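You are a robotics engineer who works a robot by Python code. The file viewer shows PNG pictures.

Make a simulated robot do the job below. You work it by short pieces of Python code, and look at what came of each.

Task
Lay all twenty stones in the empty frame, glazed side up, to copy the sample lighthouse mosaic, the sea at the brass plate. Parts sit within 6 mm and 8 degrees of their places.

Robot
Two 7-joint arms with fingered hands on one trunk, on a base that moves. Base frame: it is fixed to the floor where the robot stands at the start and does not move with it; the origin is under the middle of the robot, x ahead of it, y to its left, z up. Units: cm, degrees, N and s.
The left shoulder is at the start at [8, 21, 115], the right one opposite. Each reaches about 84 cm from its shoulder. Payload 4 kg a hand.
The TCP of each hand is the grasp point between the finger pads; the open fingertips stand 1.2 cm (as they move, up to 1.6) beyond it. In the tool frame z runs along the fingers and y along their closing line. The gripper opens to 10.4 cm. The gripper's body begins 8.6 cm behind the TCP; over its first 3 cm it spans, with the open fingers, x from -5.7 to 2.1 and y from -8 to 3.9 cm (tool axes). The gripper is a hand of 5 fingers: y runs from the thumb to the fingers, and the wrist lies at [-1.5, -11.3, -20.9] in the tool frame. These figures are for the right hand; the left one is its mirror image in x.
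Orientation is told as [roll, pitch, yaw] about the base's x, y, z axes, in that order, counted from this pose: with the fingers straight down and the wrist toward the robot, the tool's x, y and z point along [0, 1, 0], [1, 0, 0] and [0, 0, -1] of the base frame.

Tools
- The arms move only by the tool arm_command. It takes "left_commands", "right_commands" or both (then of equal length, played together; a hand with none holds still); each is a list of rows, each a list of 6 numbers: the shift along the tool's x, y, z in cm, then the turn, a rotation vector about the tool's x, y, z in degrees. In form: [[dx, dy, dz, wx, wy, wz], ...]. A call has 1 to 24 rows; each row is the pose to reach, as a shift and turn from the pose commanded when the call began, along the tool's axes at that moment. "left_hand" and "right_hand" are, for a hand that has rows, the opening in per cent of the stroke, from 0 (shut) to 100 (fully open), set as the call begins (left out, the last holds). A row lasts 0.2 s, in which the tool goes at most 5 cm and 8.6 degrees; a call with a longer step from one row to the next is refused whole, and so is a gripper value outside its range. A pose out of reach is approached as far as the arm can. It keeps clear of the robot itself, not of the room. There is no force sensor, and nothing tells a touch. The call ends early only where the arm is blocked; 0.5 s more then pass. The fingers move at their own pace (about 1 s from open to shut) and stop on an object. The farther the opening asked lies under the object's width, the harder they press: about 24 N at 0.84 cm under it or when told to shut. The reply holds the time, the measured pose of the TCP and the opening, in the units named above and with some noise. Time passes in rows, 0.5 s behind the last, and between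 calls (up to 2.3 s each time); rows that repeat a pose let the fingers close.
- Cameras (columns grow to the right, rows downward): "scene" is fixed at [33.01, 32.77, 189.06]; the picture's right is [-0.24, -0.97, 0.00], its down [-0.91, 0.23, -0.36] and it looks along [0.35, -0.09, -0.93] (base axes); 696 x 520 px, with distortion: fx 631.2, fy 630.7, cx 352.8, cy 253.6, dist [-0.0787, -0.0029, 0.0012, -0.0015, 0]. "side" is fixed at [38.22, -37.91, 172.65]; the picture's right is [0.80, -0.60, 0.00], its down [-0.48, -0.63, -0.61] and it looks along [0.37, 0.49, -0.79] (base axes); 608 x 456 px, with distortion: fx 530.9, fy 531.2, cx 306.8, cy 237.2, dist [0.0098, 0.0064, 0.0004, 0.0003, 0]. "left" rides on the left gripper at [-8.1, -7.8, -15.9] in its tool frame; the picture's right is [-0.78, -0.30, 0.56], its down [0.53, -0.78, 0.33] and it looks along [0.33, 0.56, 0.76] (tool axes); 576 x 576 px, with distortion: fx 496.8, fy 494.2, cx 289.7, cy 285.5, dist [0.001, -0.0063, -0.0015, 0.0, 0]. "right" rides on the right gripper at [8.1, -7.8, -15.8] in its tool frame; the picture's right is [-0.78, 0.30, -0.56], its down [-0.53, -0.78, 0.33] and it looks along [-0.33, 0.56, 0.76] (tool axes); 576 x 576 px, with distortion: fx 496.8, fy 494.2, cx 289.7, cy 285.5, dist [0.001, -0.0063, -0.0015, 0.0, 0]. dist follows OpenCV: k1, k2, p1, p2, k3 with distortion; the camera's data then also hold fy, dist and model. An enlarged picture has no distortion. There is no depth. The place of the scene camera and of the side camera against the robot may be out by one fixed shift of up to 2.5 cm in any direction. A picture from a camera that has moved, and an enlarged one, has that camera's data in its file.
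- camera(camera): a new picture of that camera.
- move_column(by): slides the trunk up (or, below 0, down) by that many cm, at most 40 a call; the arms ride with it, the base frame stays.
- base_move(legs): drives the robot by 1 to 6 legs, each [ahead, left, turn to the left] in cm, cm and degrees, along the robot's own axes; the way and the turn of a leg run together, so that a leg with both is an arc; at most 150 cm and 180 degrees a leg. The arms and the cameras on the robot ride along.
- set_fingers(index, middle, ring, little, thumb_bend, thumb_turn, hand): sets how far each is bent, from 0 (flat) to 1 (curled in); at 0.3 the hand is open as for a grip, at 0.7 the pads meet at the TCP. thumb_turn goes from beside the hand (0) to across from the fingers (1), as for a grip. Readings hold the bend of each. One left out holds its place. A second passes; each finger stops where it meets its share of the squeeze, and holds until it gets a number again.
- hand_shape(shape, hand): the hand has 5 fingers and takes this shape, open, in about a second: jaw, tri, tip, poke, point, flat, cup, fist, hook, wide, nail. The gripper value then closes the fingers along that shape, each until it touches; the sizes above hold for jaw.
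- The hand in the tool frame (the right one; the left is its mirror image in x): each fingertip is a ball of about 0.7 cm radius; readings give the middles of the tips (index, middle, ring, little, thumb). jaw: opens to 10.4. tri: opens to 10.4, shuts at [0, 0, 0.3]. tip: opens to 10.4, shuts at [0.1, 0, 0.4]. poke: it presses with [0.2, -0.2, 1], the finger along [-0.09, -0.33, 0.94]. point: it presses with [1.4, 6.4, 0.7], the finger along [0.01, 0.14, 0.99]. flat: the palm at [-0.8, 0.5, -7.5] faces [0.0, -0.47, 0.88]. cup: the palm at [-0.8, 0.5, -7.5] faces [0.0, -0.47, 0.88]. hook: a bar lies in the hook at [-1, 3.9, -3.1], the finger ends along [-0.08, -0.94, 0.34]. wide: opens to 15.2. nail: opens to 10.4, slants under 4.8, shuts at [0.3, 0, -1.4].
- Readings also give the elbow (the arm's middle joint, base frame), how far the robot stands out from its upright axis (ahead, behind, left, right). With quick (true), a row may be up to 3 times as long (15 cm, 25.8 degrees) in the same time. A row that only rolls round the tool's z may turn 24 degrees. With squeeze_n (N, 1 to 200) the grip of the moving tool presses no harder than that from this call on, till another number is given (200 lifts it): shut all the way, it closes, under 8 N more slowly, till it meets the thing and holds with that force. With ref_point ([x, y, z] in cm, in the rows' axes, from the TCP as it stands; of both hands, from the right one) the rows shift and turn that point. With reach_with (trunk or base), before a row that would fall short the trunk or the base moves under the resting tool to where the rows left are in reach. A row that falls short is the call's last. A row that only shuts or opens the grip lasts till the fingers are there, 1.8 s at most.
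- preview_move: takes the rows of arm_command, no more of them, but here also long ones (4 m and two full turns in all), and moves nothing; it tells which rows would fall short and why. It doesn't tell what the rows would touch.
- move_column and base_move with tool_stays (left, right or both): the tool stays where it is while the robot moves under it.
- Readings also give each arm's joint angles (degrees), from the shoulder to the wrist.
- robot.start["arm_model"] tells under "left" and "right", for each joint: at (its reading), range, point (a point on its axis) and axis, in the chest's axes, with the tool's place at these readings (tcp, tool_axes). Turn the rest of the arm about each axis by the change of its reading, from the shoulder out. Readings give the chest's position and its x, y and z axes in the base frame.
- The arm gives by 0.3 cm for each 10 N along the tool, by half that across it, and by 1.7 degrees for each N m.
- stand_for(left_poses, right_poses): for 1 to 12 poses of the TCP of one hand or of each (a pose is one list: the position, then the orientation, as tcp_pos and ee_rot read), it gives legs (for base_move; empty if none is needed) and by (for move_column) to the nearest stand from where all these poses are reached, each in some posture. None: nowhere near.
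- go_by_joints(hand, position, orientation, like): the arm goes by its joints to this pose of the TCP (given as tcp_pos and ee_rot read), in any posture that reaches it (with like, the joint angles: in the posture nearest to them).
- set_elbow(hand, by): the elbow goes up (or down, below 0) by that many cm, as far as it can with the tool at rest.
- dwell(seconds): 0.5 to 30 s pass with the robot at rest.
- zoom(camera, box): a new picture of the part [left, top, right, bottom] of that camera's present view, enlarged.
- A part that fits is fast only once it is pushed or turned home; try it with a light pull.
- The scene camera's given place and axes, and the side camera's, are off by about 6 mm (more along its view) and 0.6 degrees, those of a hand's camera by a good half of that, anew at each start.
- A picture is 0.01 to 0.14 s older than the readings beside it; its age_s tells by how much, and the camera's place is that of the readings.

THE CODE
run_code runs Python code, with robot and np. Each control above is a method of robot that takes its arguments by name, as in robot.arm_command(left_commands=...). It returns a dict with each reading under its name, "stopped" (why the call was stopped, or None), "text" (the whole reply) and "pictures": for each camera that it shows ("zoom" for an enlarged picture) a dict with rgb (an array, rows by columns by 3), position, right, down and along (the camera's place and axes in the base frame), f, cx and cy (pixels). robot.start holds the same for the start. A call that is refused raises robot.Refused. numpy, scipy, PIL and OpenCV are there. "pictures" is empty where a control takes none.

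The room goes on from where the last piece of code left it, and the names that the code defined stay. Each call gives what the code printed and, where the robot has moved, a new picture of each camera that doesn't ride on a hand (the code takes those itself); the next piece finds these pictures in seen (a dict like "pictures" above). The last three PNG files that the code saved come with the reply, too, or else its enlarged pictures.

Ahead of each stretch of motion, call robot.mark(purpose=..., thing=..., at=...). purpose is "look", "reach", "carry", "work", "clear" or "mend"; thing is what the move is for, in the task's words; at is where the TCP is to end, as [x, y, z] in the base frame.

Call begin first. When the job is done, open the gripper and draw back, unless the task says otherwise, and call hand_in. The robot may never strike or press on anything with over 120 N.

Request:
begin()

```text
The code runs in /workdir/runs/start0.
t: 0.0
left_tcp_pos: [52.89, 31.59, 112.72]
left_ee_rot: [-0.2, 0.1, 0.0]
left_grip_width: 10.36
left_shape: jaw
left_bend: [0.3, 0.3, 0.3, 0.3, 0.3, 0.97]
left_fingertips: [[-0.63, 5.77, 0.31], [1.08, 5.85, 0.33], [2.86, 5.98, 0.02], [4.31, 5.72, -1.93], [-0.01, -5.91, 0.17]]
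left_joint angles: [40.6, 78.5, -26.6, 89.0, 47.0, -115.5, 13.6]
left_elbow: [29.23, 40.5, 107.28]
right_tcp_pos: [54.79, -5.59, 108.68]
right_ee_rot: [-0.1, 0.1, 0.0]
right_grip_width: 10.37
right_shape: jaw
right_bend: [0.3, 0.3, 0.3, 0.3, 0.3, 0.97]
right_fingertips: [[0.52, 5.83, 0.31], [-1.12, 5.91, 0.44], [-2.79, 5.9, -0.05], [-4.38, 5.58, -1.95], [-0.01, -5.9, 0.23]]
right_joint angles: [-32.0, 68.7, 14.4, 87.8, -29.8, -115.5, -0.4]
right_elbow: [30.74, -6.18, 102.26]
trunk travel left (down, up): [-52.5, 31.5]
robot x, y, heading: [0.06, 0.13, 0.0]
stands out: [62.4, 27.0, 47.8, 29.8]
chest position: [0.29, 0.14, 114.99]
chest axes: [[1.0, 0.0, -0.003], [0.0, 1.0, -0.0012], [0.003, 0.0012, 1.0]]
at 0 s; pictures: scene, side
```

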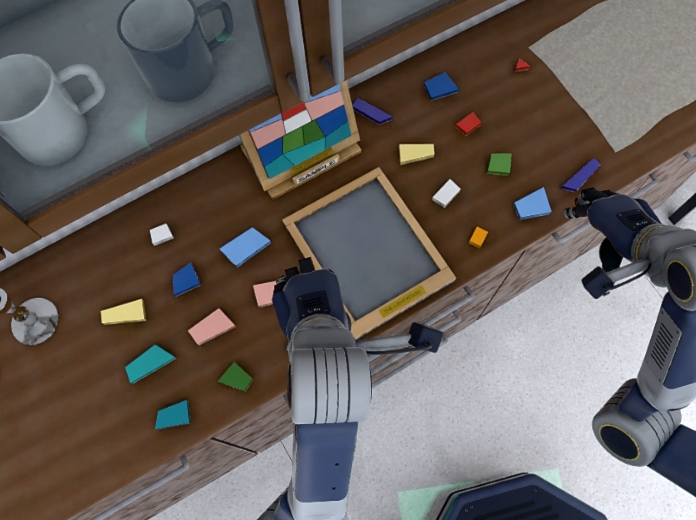

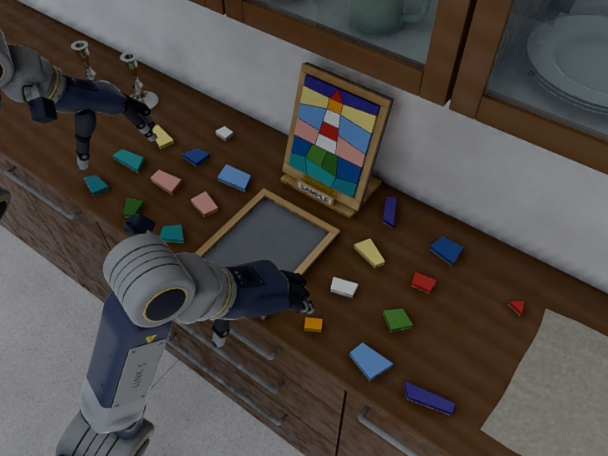

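```python
import cv2, os, json
from PIL import Image
print(robot.start.keys())
print(robot.start['text'] if 'text' in robot.start else '')
for k,v in robot.start['pictures'].items():
    print(k,{a:(b if a!='rgb' else b.shape) for a,b in v.items()})
print(json.dumps(robot.start['arm_model']))
z=robot.zoom(camera='side',box=[265,55,405,225])
print(z.keys()); print({a:(b if a!='rgb' else b.shape) for a,b in z['pictures']['zoom'].items()})
Zs=z['pictures']['zoom']
Image.fromarray(Zs['rgb']).save('sample.png')
```

```text
dict_keys(['stopped', 'text', 't', 'left_tcp_pos', 'left_ee_rot', 'left_grip_width', 'left_shape', 'left_bend', 'left_fingertips', 'left_joint angles', 'left_elbow', 'right_tcp_pos', 'right_ee_rot', 'right_grip_width', 'right_shape', 'right_bend', 'right_fingertips', 'right_joint angles', 'right_elbow', 'trunk travel left (down, up)', 'robot x, y, heading', 'stands out', 'chest position', 'chest axes', 'pictures', 'arm_model'])
t: 0.0
left_tcp_pos: [52.89, 31.59, 112.72]
left_ee_rot: [-0.2, 0.1, 0.0]
left_grip_width: 10.36
left_shape: jaw
left_bend: [0.3, 0.3, 0.3, 0.3, 0.3, 0.97]
left_fingertips: [[-0.63, 5.77, 0.31], [1.08, 5.85, 0.33], [2.86, 5.98, 0.02], [4.31, 5.72, -1.93], [-0.01, -5.91, 0.17]]
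left_joint angles: [40.6, 78.5, -26.6, 89.0, 47.0, -115.5, 13.6]
left_elbow: [29.23, 40.5, 107.28]
right_tcp_pos: [54.79, -5.59, 108.68]
right_ee_rot: [-0.1, 0.1, 0.0]
right_grip_width: 10.37
right_shape: jaw
right_bend: [0.3, 0.3, 0.3, 0.3, 0.3, 0.97]
right_fingertips: [[0.52, 5.83, 0.31], [-1.12, 5.91, 0.44], [-2.79, 5.9, -0.05], [-4.38, 5.58, -1.95], [-0.01, -5.9, 0.23]]
right_joint angles: [-32.0, 68.7, 14.4, 87.8, -29.8, -115.5, -0.4]
right_elbow: [30.74, -6.18, 102.26]
trunk travel left (down, up): [-52.5, 31.5]
robot x, y, heading: [0.06, 0.13, 0.0]
stands out: [62.4, 27.0, 47.8, 29.8]
chest position: [0.29, 0.14, 114.99]
chest axes: [[1.0, 0.0, -0.003], [0.0, 1.0, -0.0012], [0.003, 0.0012, 1.0]]
scene {'position': array([ 33.01,  32.77, 189.06]), 'right': array([-0.2439, -0.9698,  0.    ]), 'down': array([-0.9052,  0.2277, -0.3588]), 'along': array([ 0.348 , -0.0875, -0.9334]), 'f': 631.2, 'cx': 352.8, 'cy': 253.6, 'fy': 630.7, 'dist': array([-0.0787, -0.0029,  0.0012, -0.0015,  0.    ]), 'model': 'radial', 'age_s': 0.052, 'rgb': (520, 696, 3)}
right {'position': array([ 46.94,   2.54, 124.49]), 'right': array([ 0.2963, -0.7759,  0.5571]), 'down': array([-0.7776, -0.5346, -0.331 ]), 'along': array([ 0.5546, -0.3351, -0.7617]), 'f': 496.8, 'cx': 289.7, 'cy': 285.5, 'fy': 494.2, 'dist': array([ 0.001 , -0.0063, -0.0015,  0.    ,  0.    ]), 'model': 'radial', 'age_s': 0.042, 'rgb': (576, 576, 3)}
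left {'position': array([ 45.15,  23.54, 128.73]), 'right': array([-0.2982, -0.7759, -0.5559]), 'down': array([-0.7778,  0.5351, -0.3296]), 'along': array([ 0.5532,  0.3341, -0.763 ]), 'f': 496.8, 'cx': 289.7, 'cy': 285.5, 'fy': 494.2, 'dist': array([ 0.001 , -0.0063, -0.0015,  0.    ,  0.    ]), 'model': 'radial', 'age_s': 0.055, 'rgb': (576, 576, 3)}
side {'position': array([ 38.22, -37.91, 172.65]), 'right': array([ 0.7978, -0.6029,  0.    ]), 'down': array([-0.4755, -0.6292, -0.6148]), 'along': array([ 0.3707,  0.4905, -0.7887]), 'f': 530.9, 'cx': 306.8, 'cy': 237.2, 'fy': 531.2, 'dist': array([0.0098, 0.0064, 0.0004, 0.0003, 0.    ]), 'model': 'radial', 'age_s': 0.053, 'rgb': (456, 608, 3)}
{"left": {"at": [40.63, 78.48, -26.61, 88.96, 46.99, -115.49, 13.6], "range": [[-107.0, 107.0], [-66.0, 124.0], [-147.0, 147.0], [2.0, 147.0], [-164.0, 164.0], [-115.0, 115.0], [-172.0, 172.0]], "point": [[7.63, 20.85, 7.06], [7.66, 20.86, 0.06], [14.35, 26.6, -1.71], [29.14, 40.46, -7.59], [31.87, 37.12, 1.21], [40.8, 32.77, 19.03], [45.04, 32.78, 13.46]], "axis": [[-0.003, -0.0012, 1.0], [0.6511, -0.759, 0.001], [-0.7443, -0.6382, 0.1966], [0.5155, -0.7363, -0.4383], [-0.438, 0.2133, -0.8733], [-0.1868, -0.9718, -0.1436], [-0.6053, -0.0013, 0.796]], "slides": [false, false, false, false, false, false, false], "tcp": [52.24, 31.3, -1.85], "tool_axes": [[-0.0003, 1.0, 0.0014], [1.0, 0.0003, 0.0043], [0.0043, 0.0014, -1.0]]}, "right": {"at": [-31.99, 68.73, 14.39, 87.8, -29.8, -115.51, -0.36], "range": [[-107.0, 107.0], [-66.0, 124.0], [-147.0, 147.0], [2.0, 147.0], [-164.0, 164.0], [-115.0, 115.0], [-172.0, 172.0]], "point": [[7.63, -21.15, 7.01], [7.66, -21.14, 0.01], [14.78, -16.69, -3.23], [30.55, -6.27, -12.59], [33.38, -7.32, -3.27], [42.71, -7.46, 14.88], [46.95, -7.46, 9.31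]], "axis": [[0.003, 0.0012, -1.0], [0.5297, -0.8482, 0.0005], [0.7915, 0.4941, -0.3598], [0.4374, -0.869, -0.2314], [0.457, -0.0068, 0.8894], [-0.0053, -1.0, -0.0049], [0.6058, 0.0007, -0.7956]], "slides": [false, false, false, false, false, false, false], "tcp": [54.16, -5.94, -5.99], "tool_axes": [[0.0004, 1.0, 0.0011], [1.0, -0.0004, 0.0051], [0.0051, 0.0011, -1.0]]}}
dict_keys(['stopped', 'text', '2.68 times; it has an f, cx and cy of its own', 'pictures'])
{'position': array([ 38.22, -37.91, 172.65]), 'right': array([ 0.7978, -0.6029,  0.    ]), 'down': array([-0.4755, -0.6292, -0.6148]), 'along': array([ 0.3707,  0.4905, -0.7887]), 'f': 1421.0, 'cx': 228.5, 'cy': 486.9, 'age_s': 0.053, 'rgb': (454, 608, 3)}
at 0 s; pictures: sample.png
```

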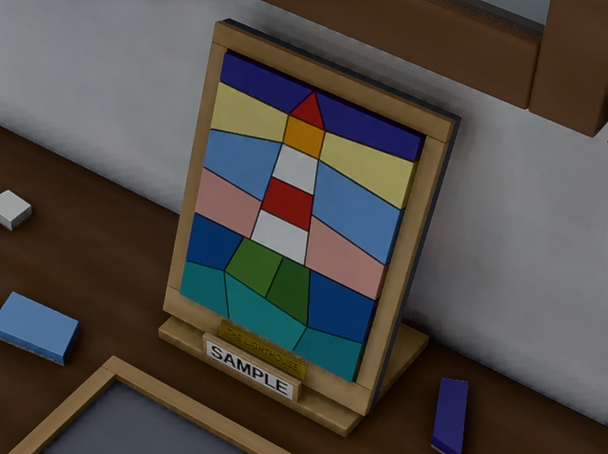

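```python
def save(p,name,scale=1):
    im=p['rgb'] if isinstance(p,dict) else p
    if scale!=1: im=cv2.resize(im,None,fx=scale,fy=scale,interpolation=cv2.INTER_CUBIC)
    Image.fromarray(im).save(name)
S0=robot.start['pictures']
save(np.hstack([S0['left']['rgb'],S0['right']['rgb']]),'hands.png',1.5)
def zoom(cam,box):
    return robot.zoom(camera=cam,box=[float(b) for b in box])['pictures']['zoom']
Zs1=zoom('side',[275,60,395,150]); Zs2=zoom('side',[275,125,395,215])
save(np.vstack([Zs1['rgb'],Zs2['rgb']]),'sample2.png',1.4)
Zc=zoom('scene',[230,70,470,250]); save(Zc,'sc.png',1.5)
```

```text
at 0 s; pictures: hands.png, sample2.png, sc.png
```

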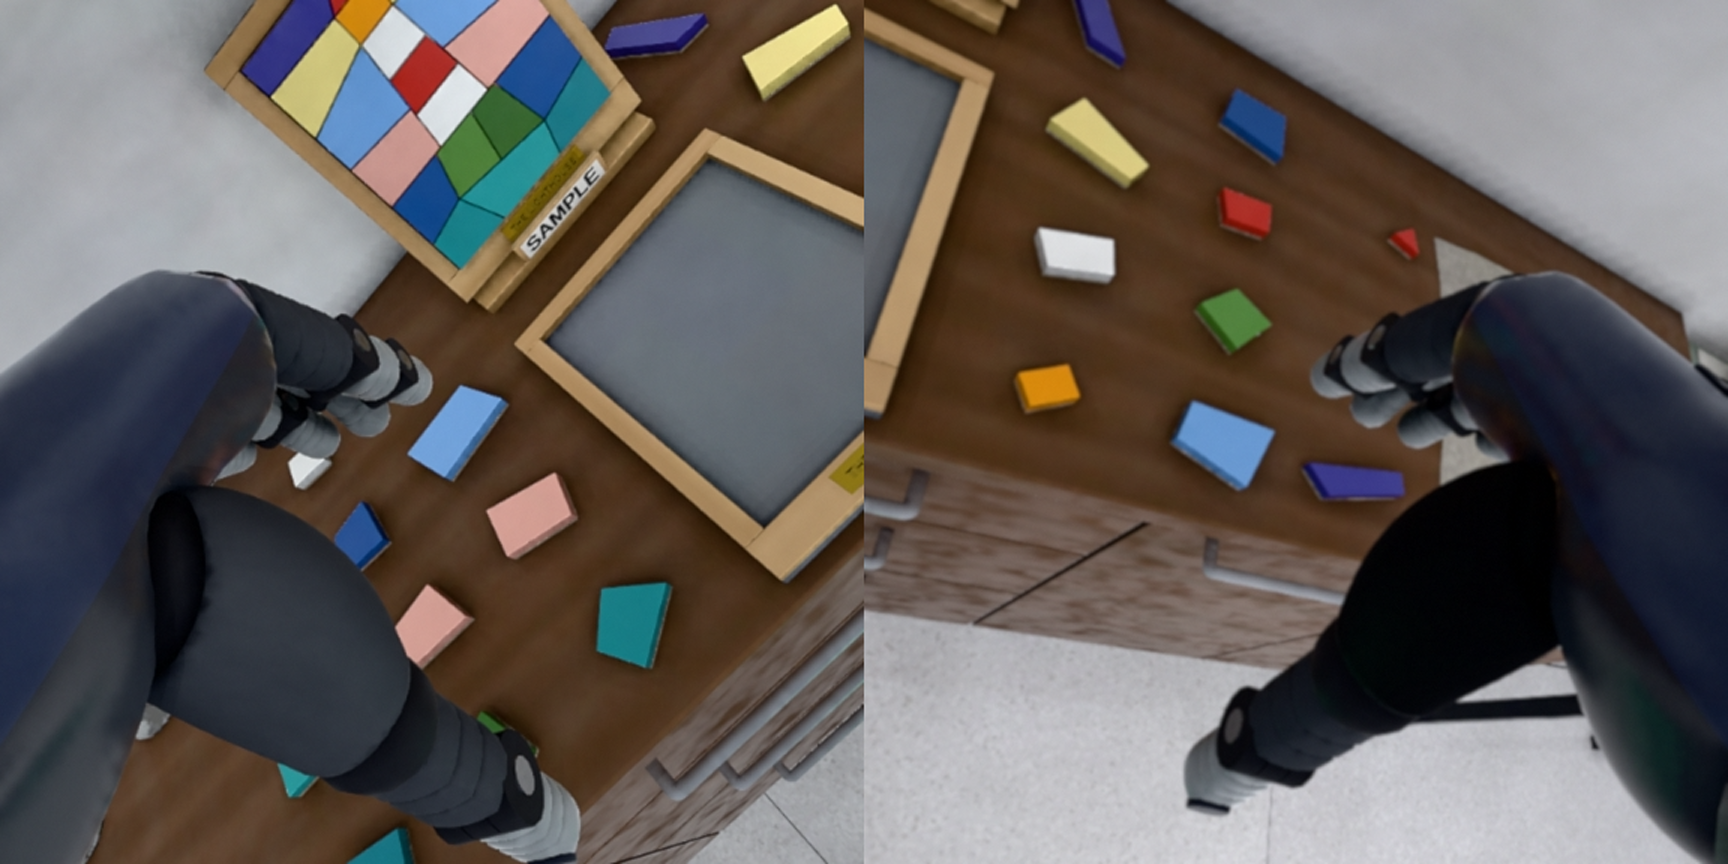

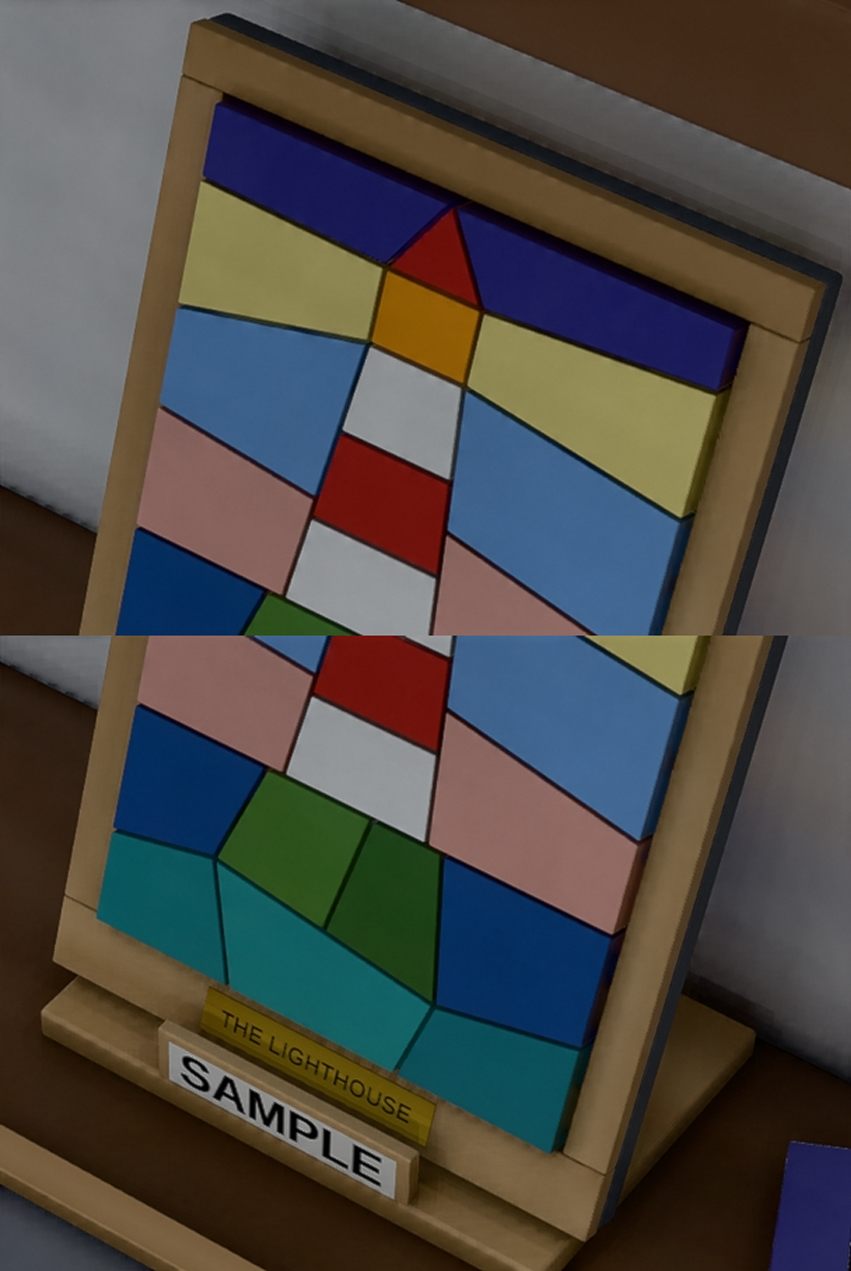

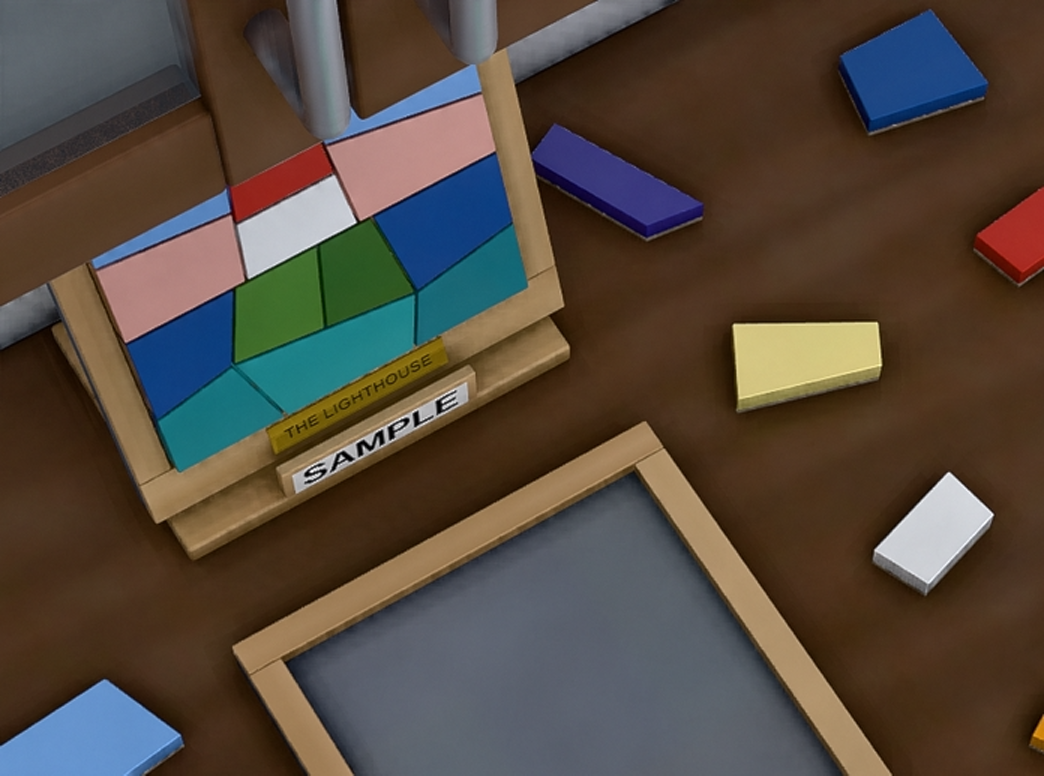

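```python
import time
def Rof(p): return np.array([p['right'],p['down'],p['along']],float)
def hires(cam,box,S=4):
    """undistorted stitched picture of box (px of the cam), S times enlarged"""
    base=robot.camera(camera=cam)['pictures'][cam]
    H,W=base['rgb'].shape[:2]
    f=base['f']*S
    l,t,r,b=box
    out=np.zeros((int((b-t)*S),int((r-l)*S),3),np.float32); wt=np.zeros(out.shape[:2],np.float32)
    cx=(base['cx']-l)*S; cy=(base['cy']-t)*S
    tw,th=W/S,H/S
    nx=max(1,int(np.ceil((r-l-tw)/(tw*0.85)))+1); ny=max(1,int(np.ceil((b-t-th)/(th*0.85)))+1)
    R0=None
    for x0 in np.linspace(l,max(l,r-tw),nx):
        for y0 in np.linspace(t,max(t,b-th),ny):
            x0=min(x0,W-tw); y0=min(y0,H-th)
            z=zoom(cam,[x0,y0,x0+tw,y0+th])
            if R0 is None: R0=Rof(base)
            s=f/z['f']
            M=np.array([[s,0,cx-s*z['cx']],[0,s,cy-s*z['cy']]])
            hh,ww=z['rgb'].shape[:2]
            wy=np.minimum(np.arange(hh)+1,hh-np.arange(hh))[:,None]; wx=np.minimum(np.arange(ww)+1,ww-np.arange(ww))[None,:]
            w=np.minimum(np.minimum(wx,wy),20).astype(np.float32)
            wi=cv2.warpAffine(w,M,out.shape[1::-1],flags=cv2.INTER_NEAREST)
            out+=cv2.warpAffine(z['rgb'].astype(np.float32),M,out.shape[1::-1],flags=cv2.INTER_LINEAR,borderMode=cv2.BORDER_REPLICATE)*wi[...,None]; wt+=wi
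    out=(out/np.maximum(wt,1e-6)[...,None]).clip(0,255).astype(np.uint8)
    return dict(rgb=out,position=np.array(base['position']),right=base['right'],down=base['down'],along=base['along'],f=f,cx=cx,cy=cy)
t0=time.time()
z=zoom('scene',[100,100,274,230]); print({a:(b if a!='rgb' else b.shape) for a,b in z.items()},time.time()-t0)
z=zoom('scene',[0,0,174,130]); print({a:(b if a!='rgb' else b.shape) for a,b in z.items()},time.time()-t0)
z=zoom('left',[100,100,244,244]); print({a:(b if a!='rgb' else b.shape) for a,b in z.items()},time.time()-t0)
Hc=hires('scene',[70,30,630,450],4); print(time.time()-t0)
save(Hc,'Hc.png')
```

```text
{'position': array([ 33.01,  32.77, 189.06]), 'right': array([-0.2439, -0.9698,  0.    ]), 'down': array([-0.9052,  0.2277, -0.3588]), 'along': array([ 0.348 , -0.0875, -0.9334]), 'f': 2455.6, 'cx': 1001.3, 'cy': 609.1, 'age_s': 0.052, 'rgb': (517, 696, 3)} 1.4801440238952637
{'position': array([ 33.01,  32.77, 189.06]), 'right': array([-0.2439, -0.9698,  0.    ]), 'down': array([-0.9052,  0.2277, -0.3588]), 'along': array([ 0.348 , -0.0875, -0.9334]), 'f': 2331.1, 'cx': 1358.9, 'cy': 978.4, 'age_s': 0.052, 'rgb': (517, 696, 3)} 2.7425808906555176
{'position': array([ 45.15,  23.54, 128.73]), 'right': array([-0.2982, -0.7759, -0.5559]), 'down': array([-0.7778,  0.5351, -0.3296]), 'along': array([ 0.5532,  0.3341, -0.763 ]), 'f': 1980.2, 'cx': 756.7, 'cy': 741.7, 'age_s': 0.055, 'rgb': (576, 576, 3)} 3.9284684658050537
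30.423208236694336
at 0 s; pictures: none, as the robot has not moved
```

View /workdir/runs/start0/Hc.png

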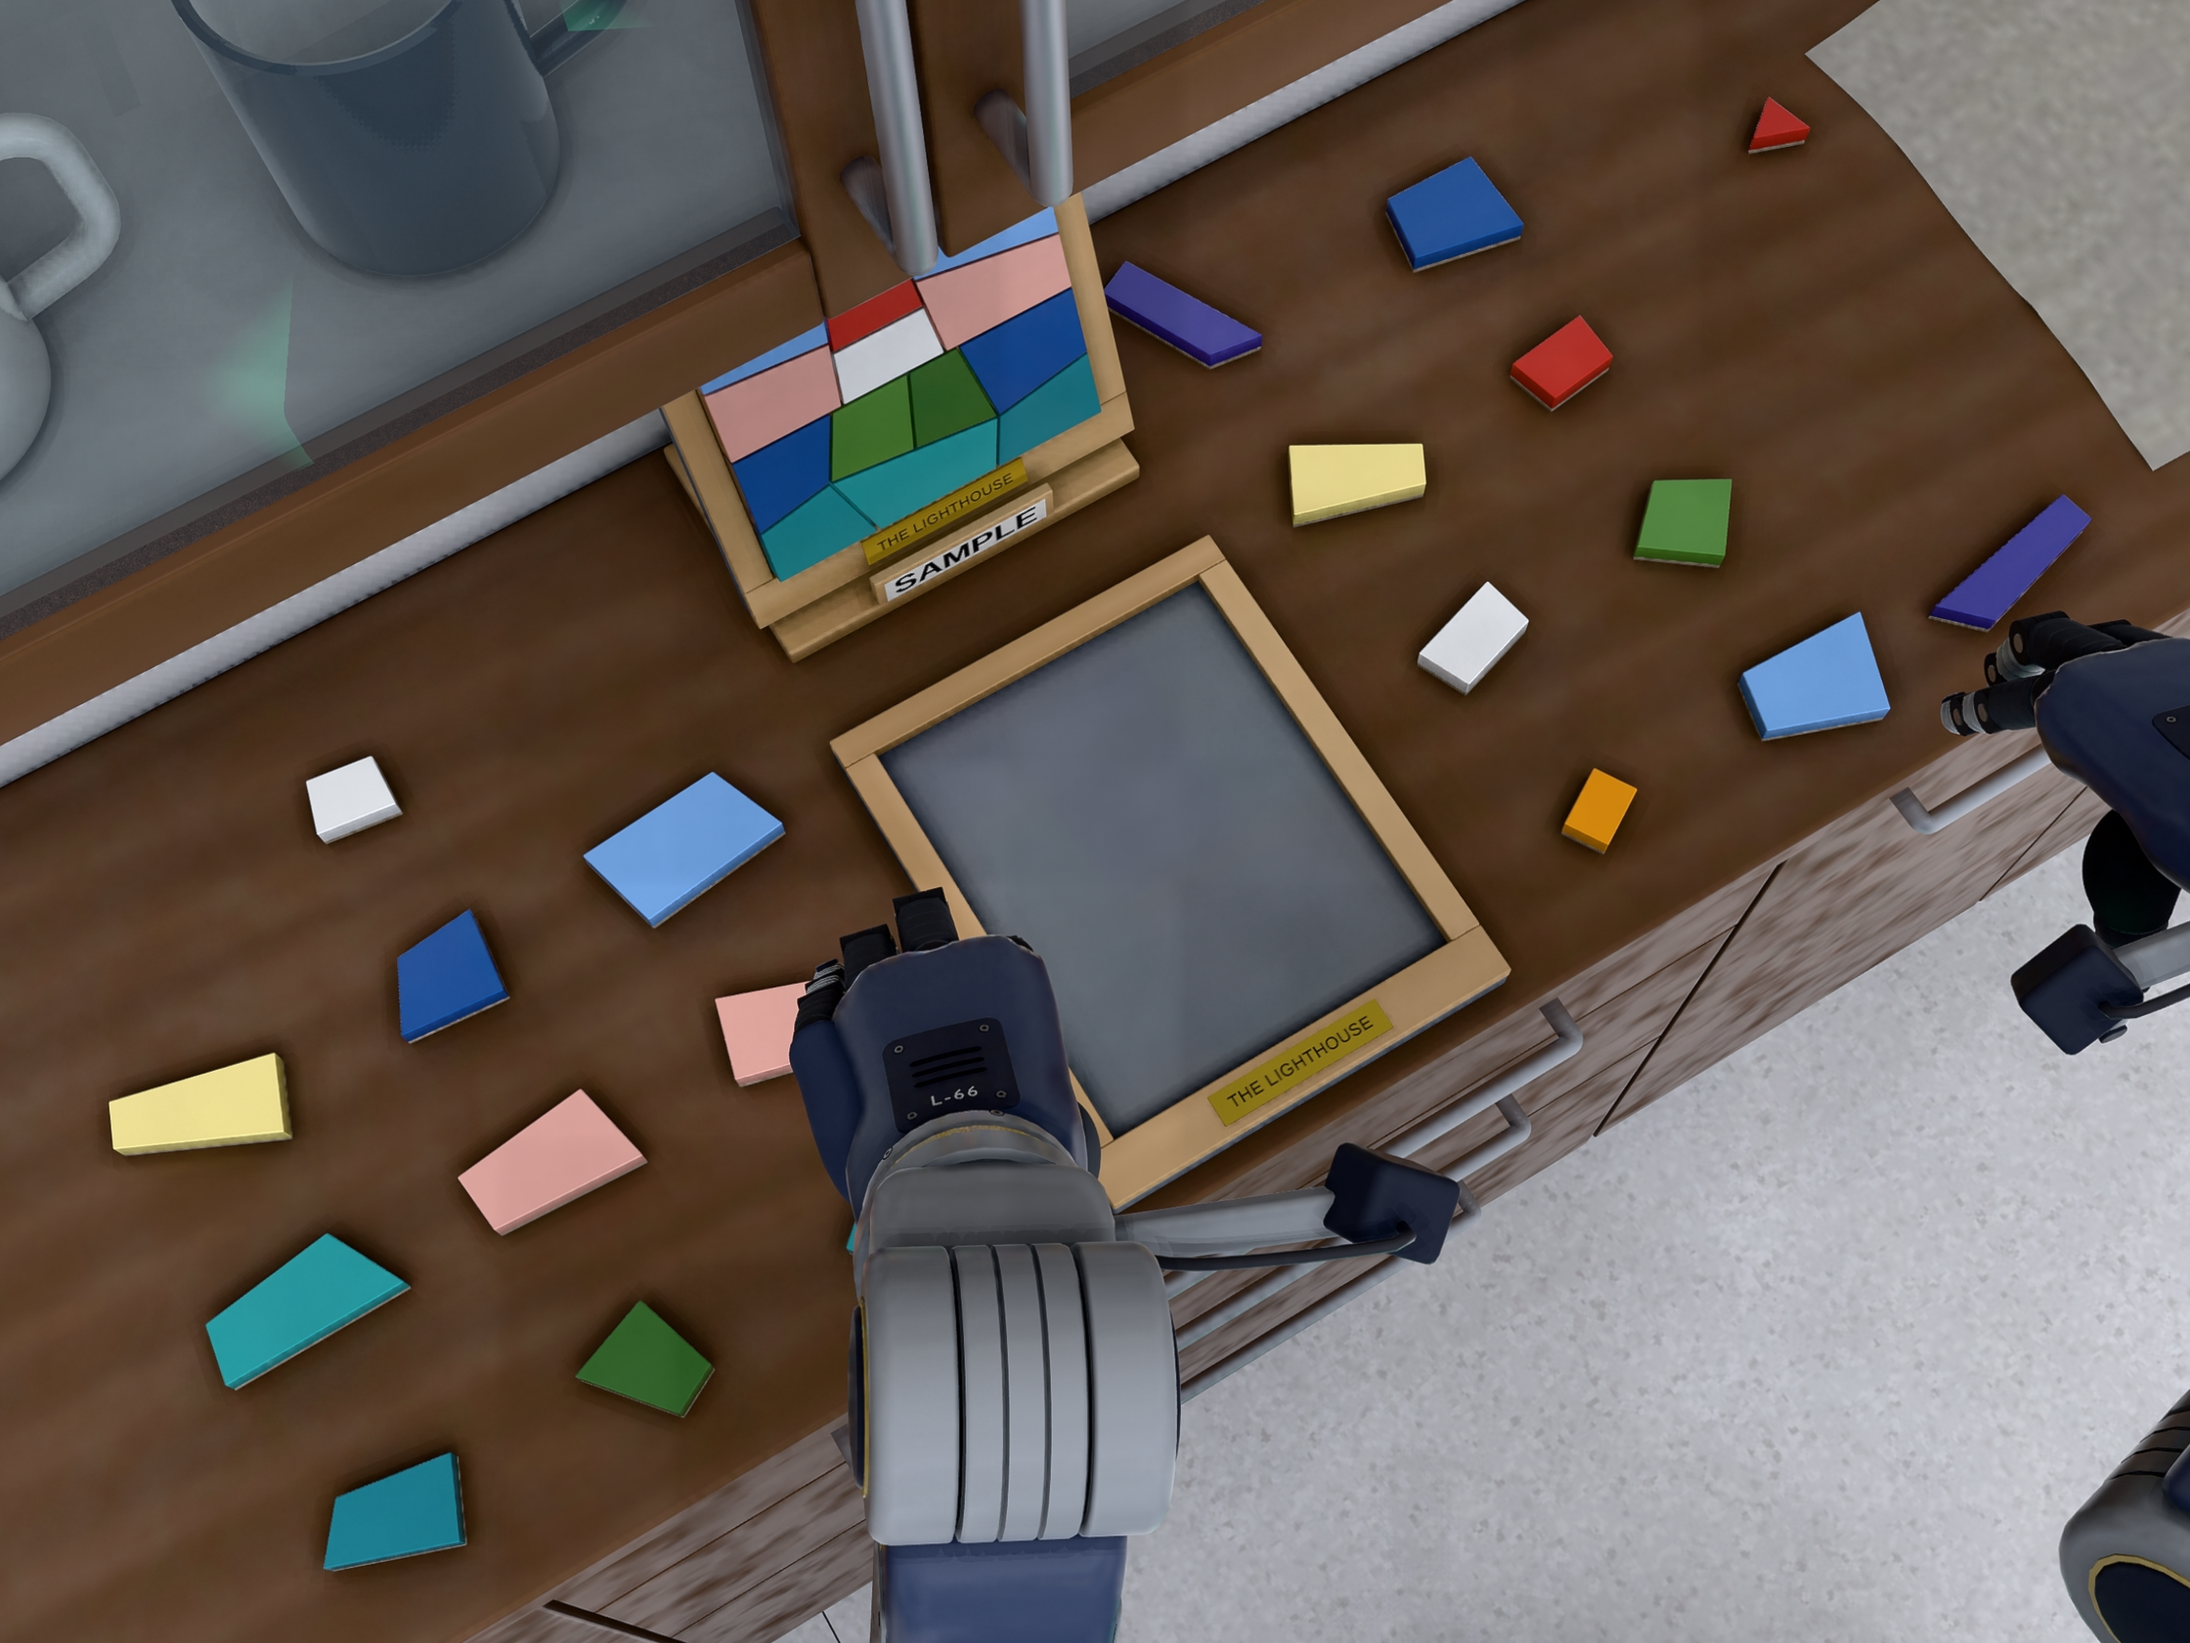

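```python
Hs=hires('side',[60,50,560,430],4); save(Hs,'Hs.png')
Hl=hires('left',[130,0,576,576],4); save(Hl,'Hl.png')
Hr=hires('right',[0,0,432,400],4); save(Hr,'Hr.png')
import pickle
pickle.dump(dict(Hc=Hc,Hs=Hs,Hl=Hl,Hr=Hr),open('H0.pkl','wb'))
```

```text
at 0 s; pictures: Hs.png, Hr.png
```

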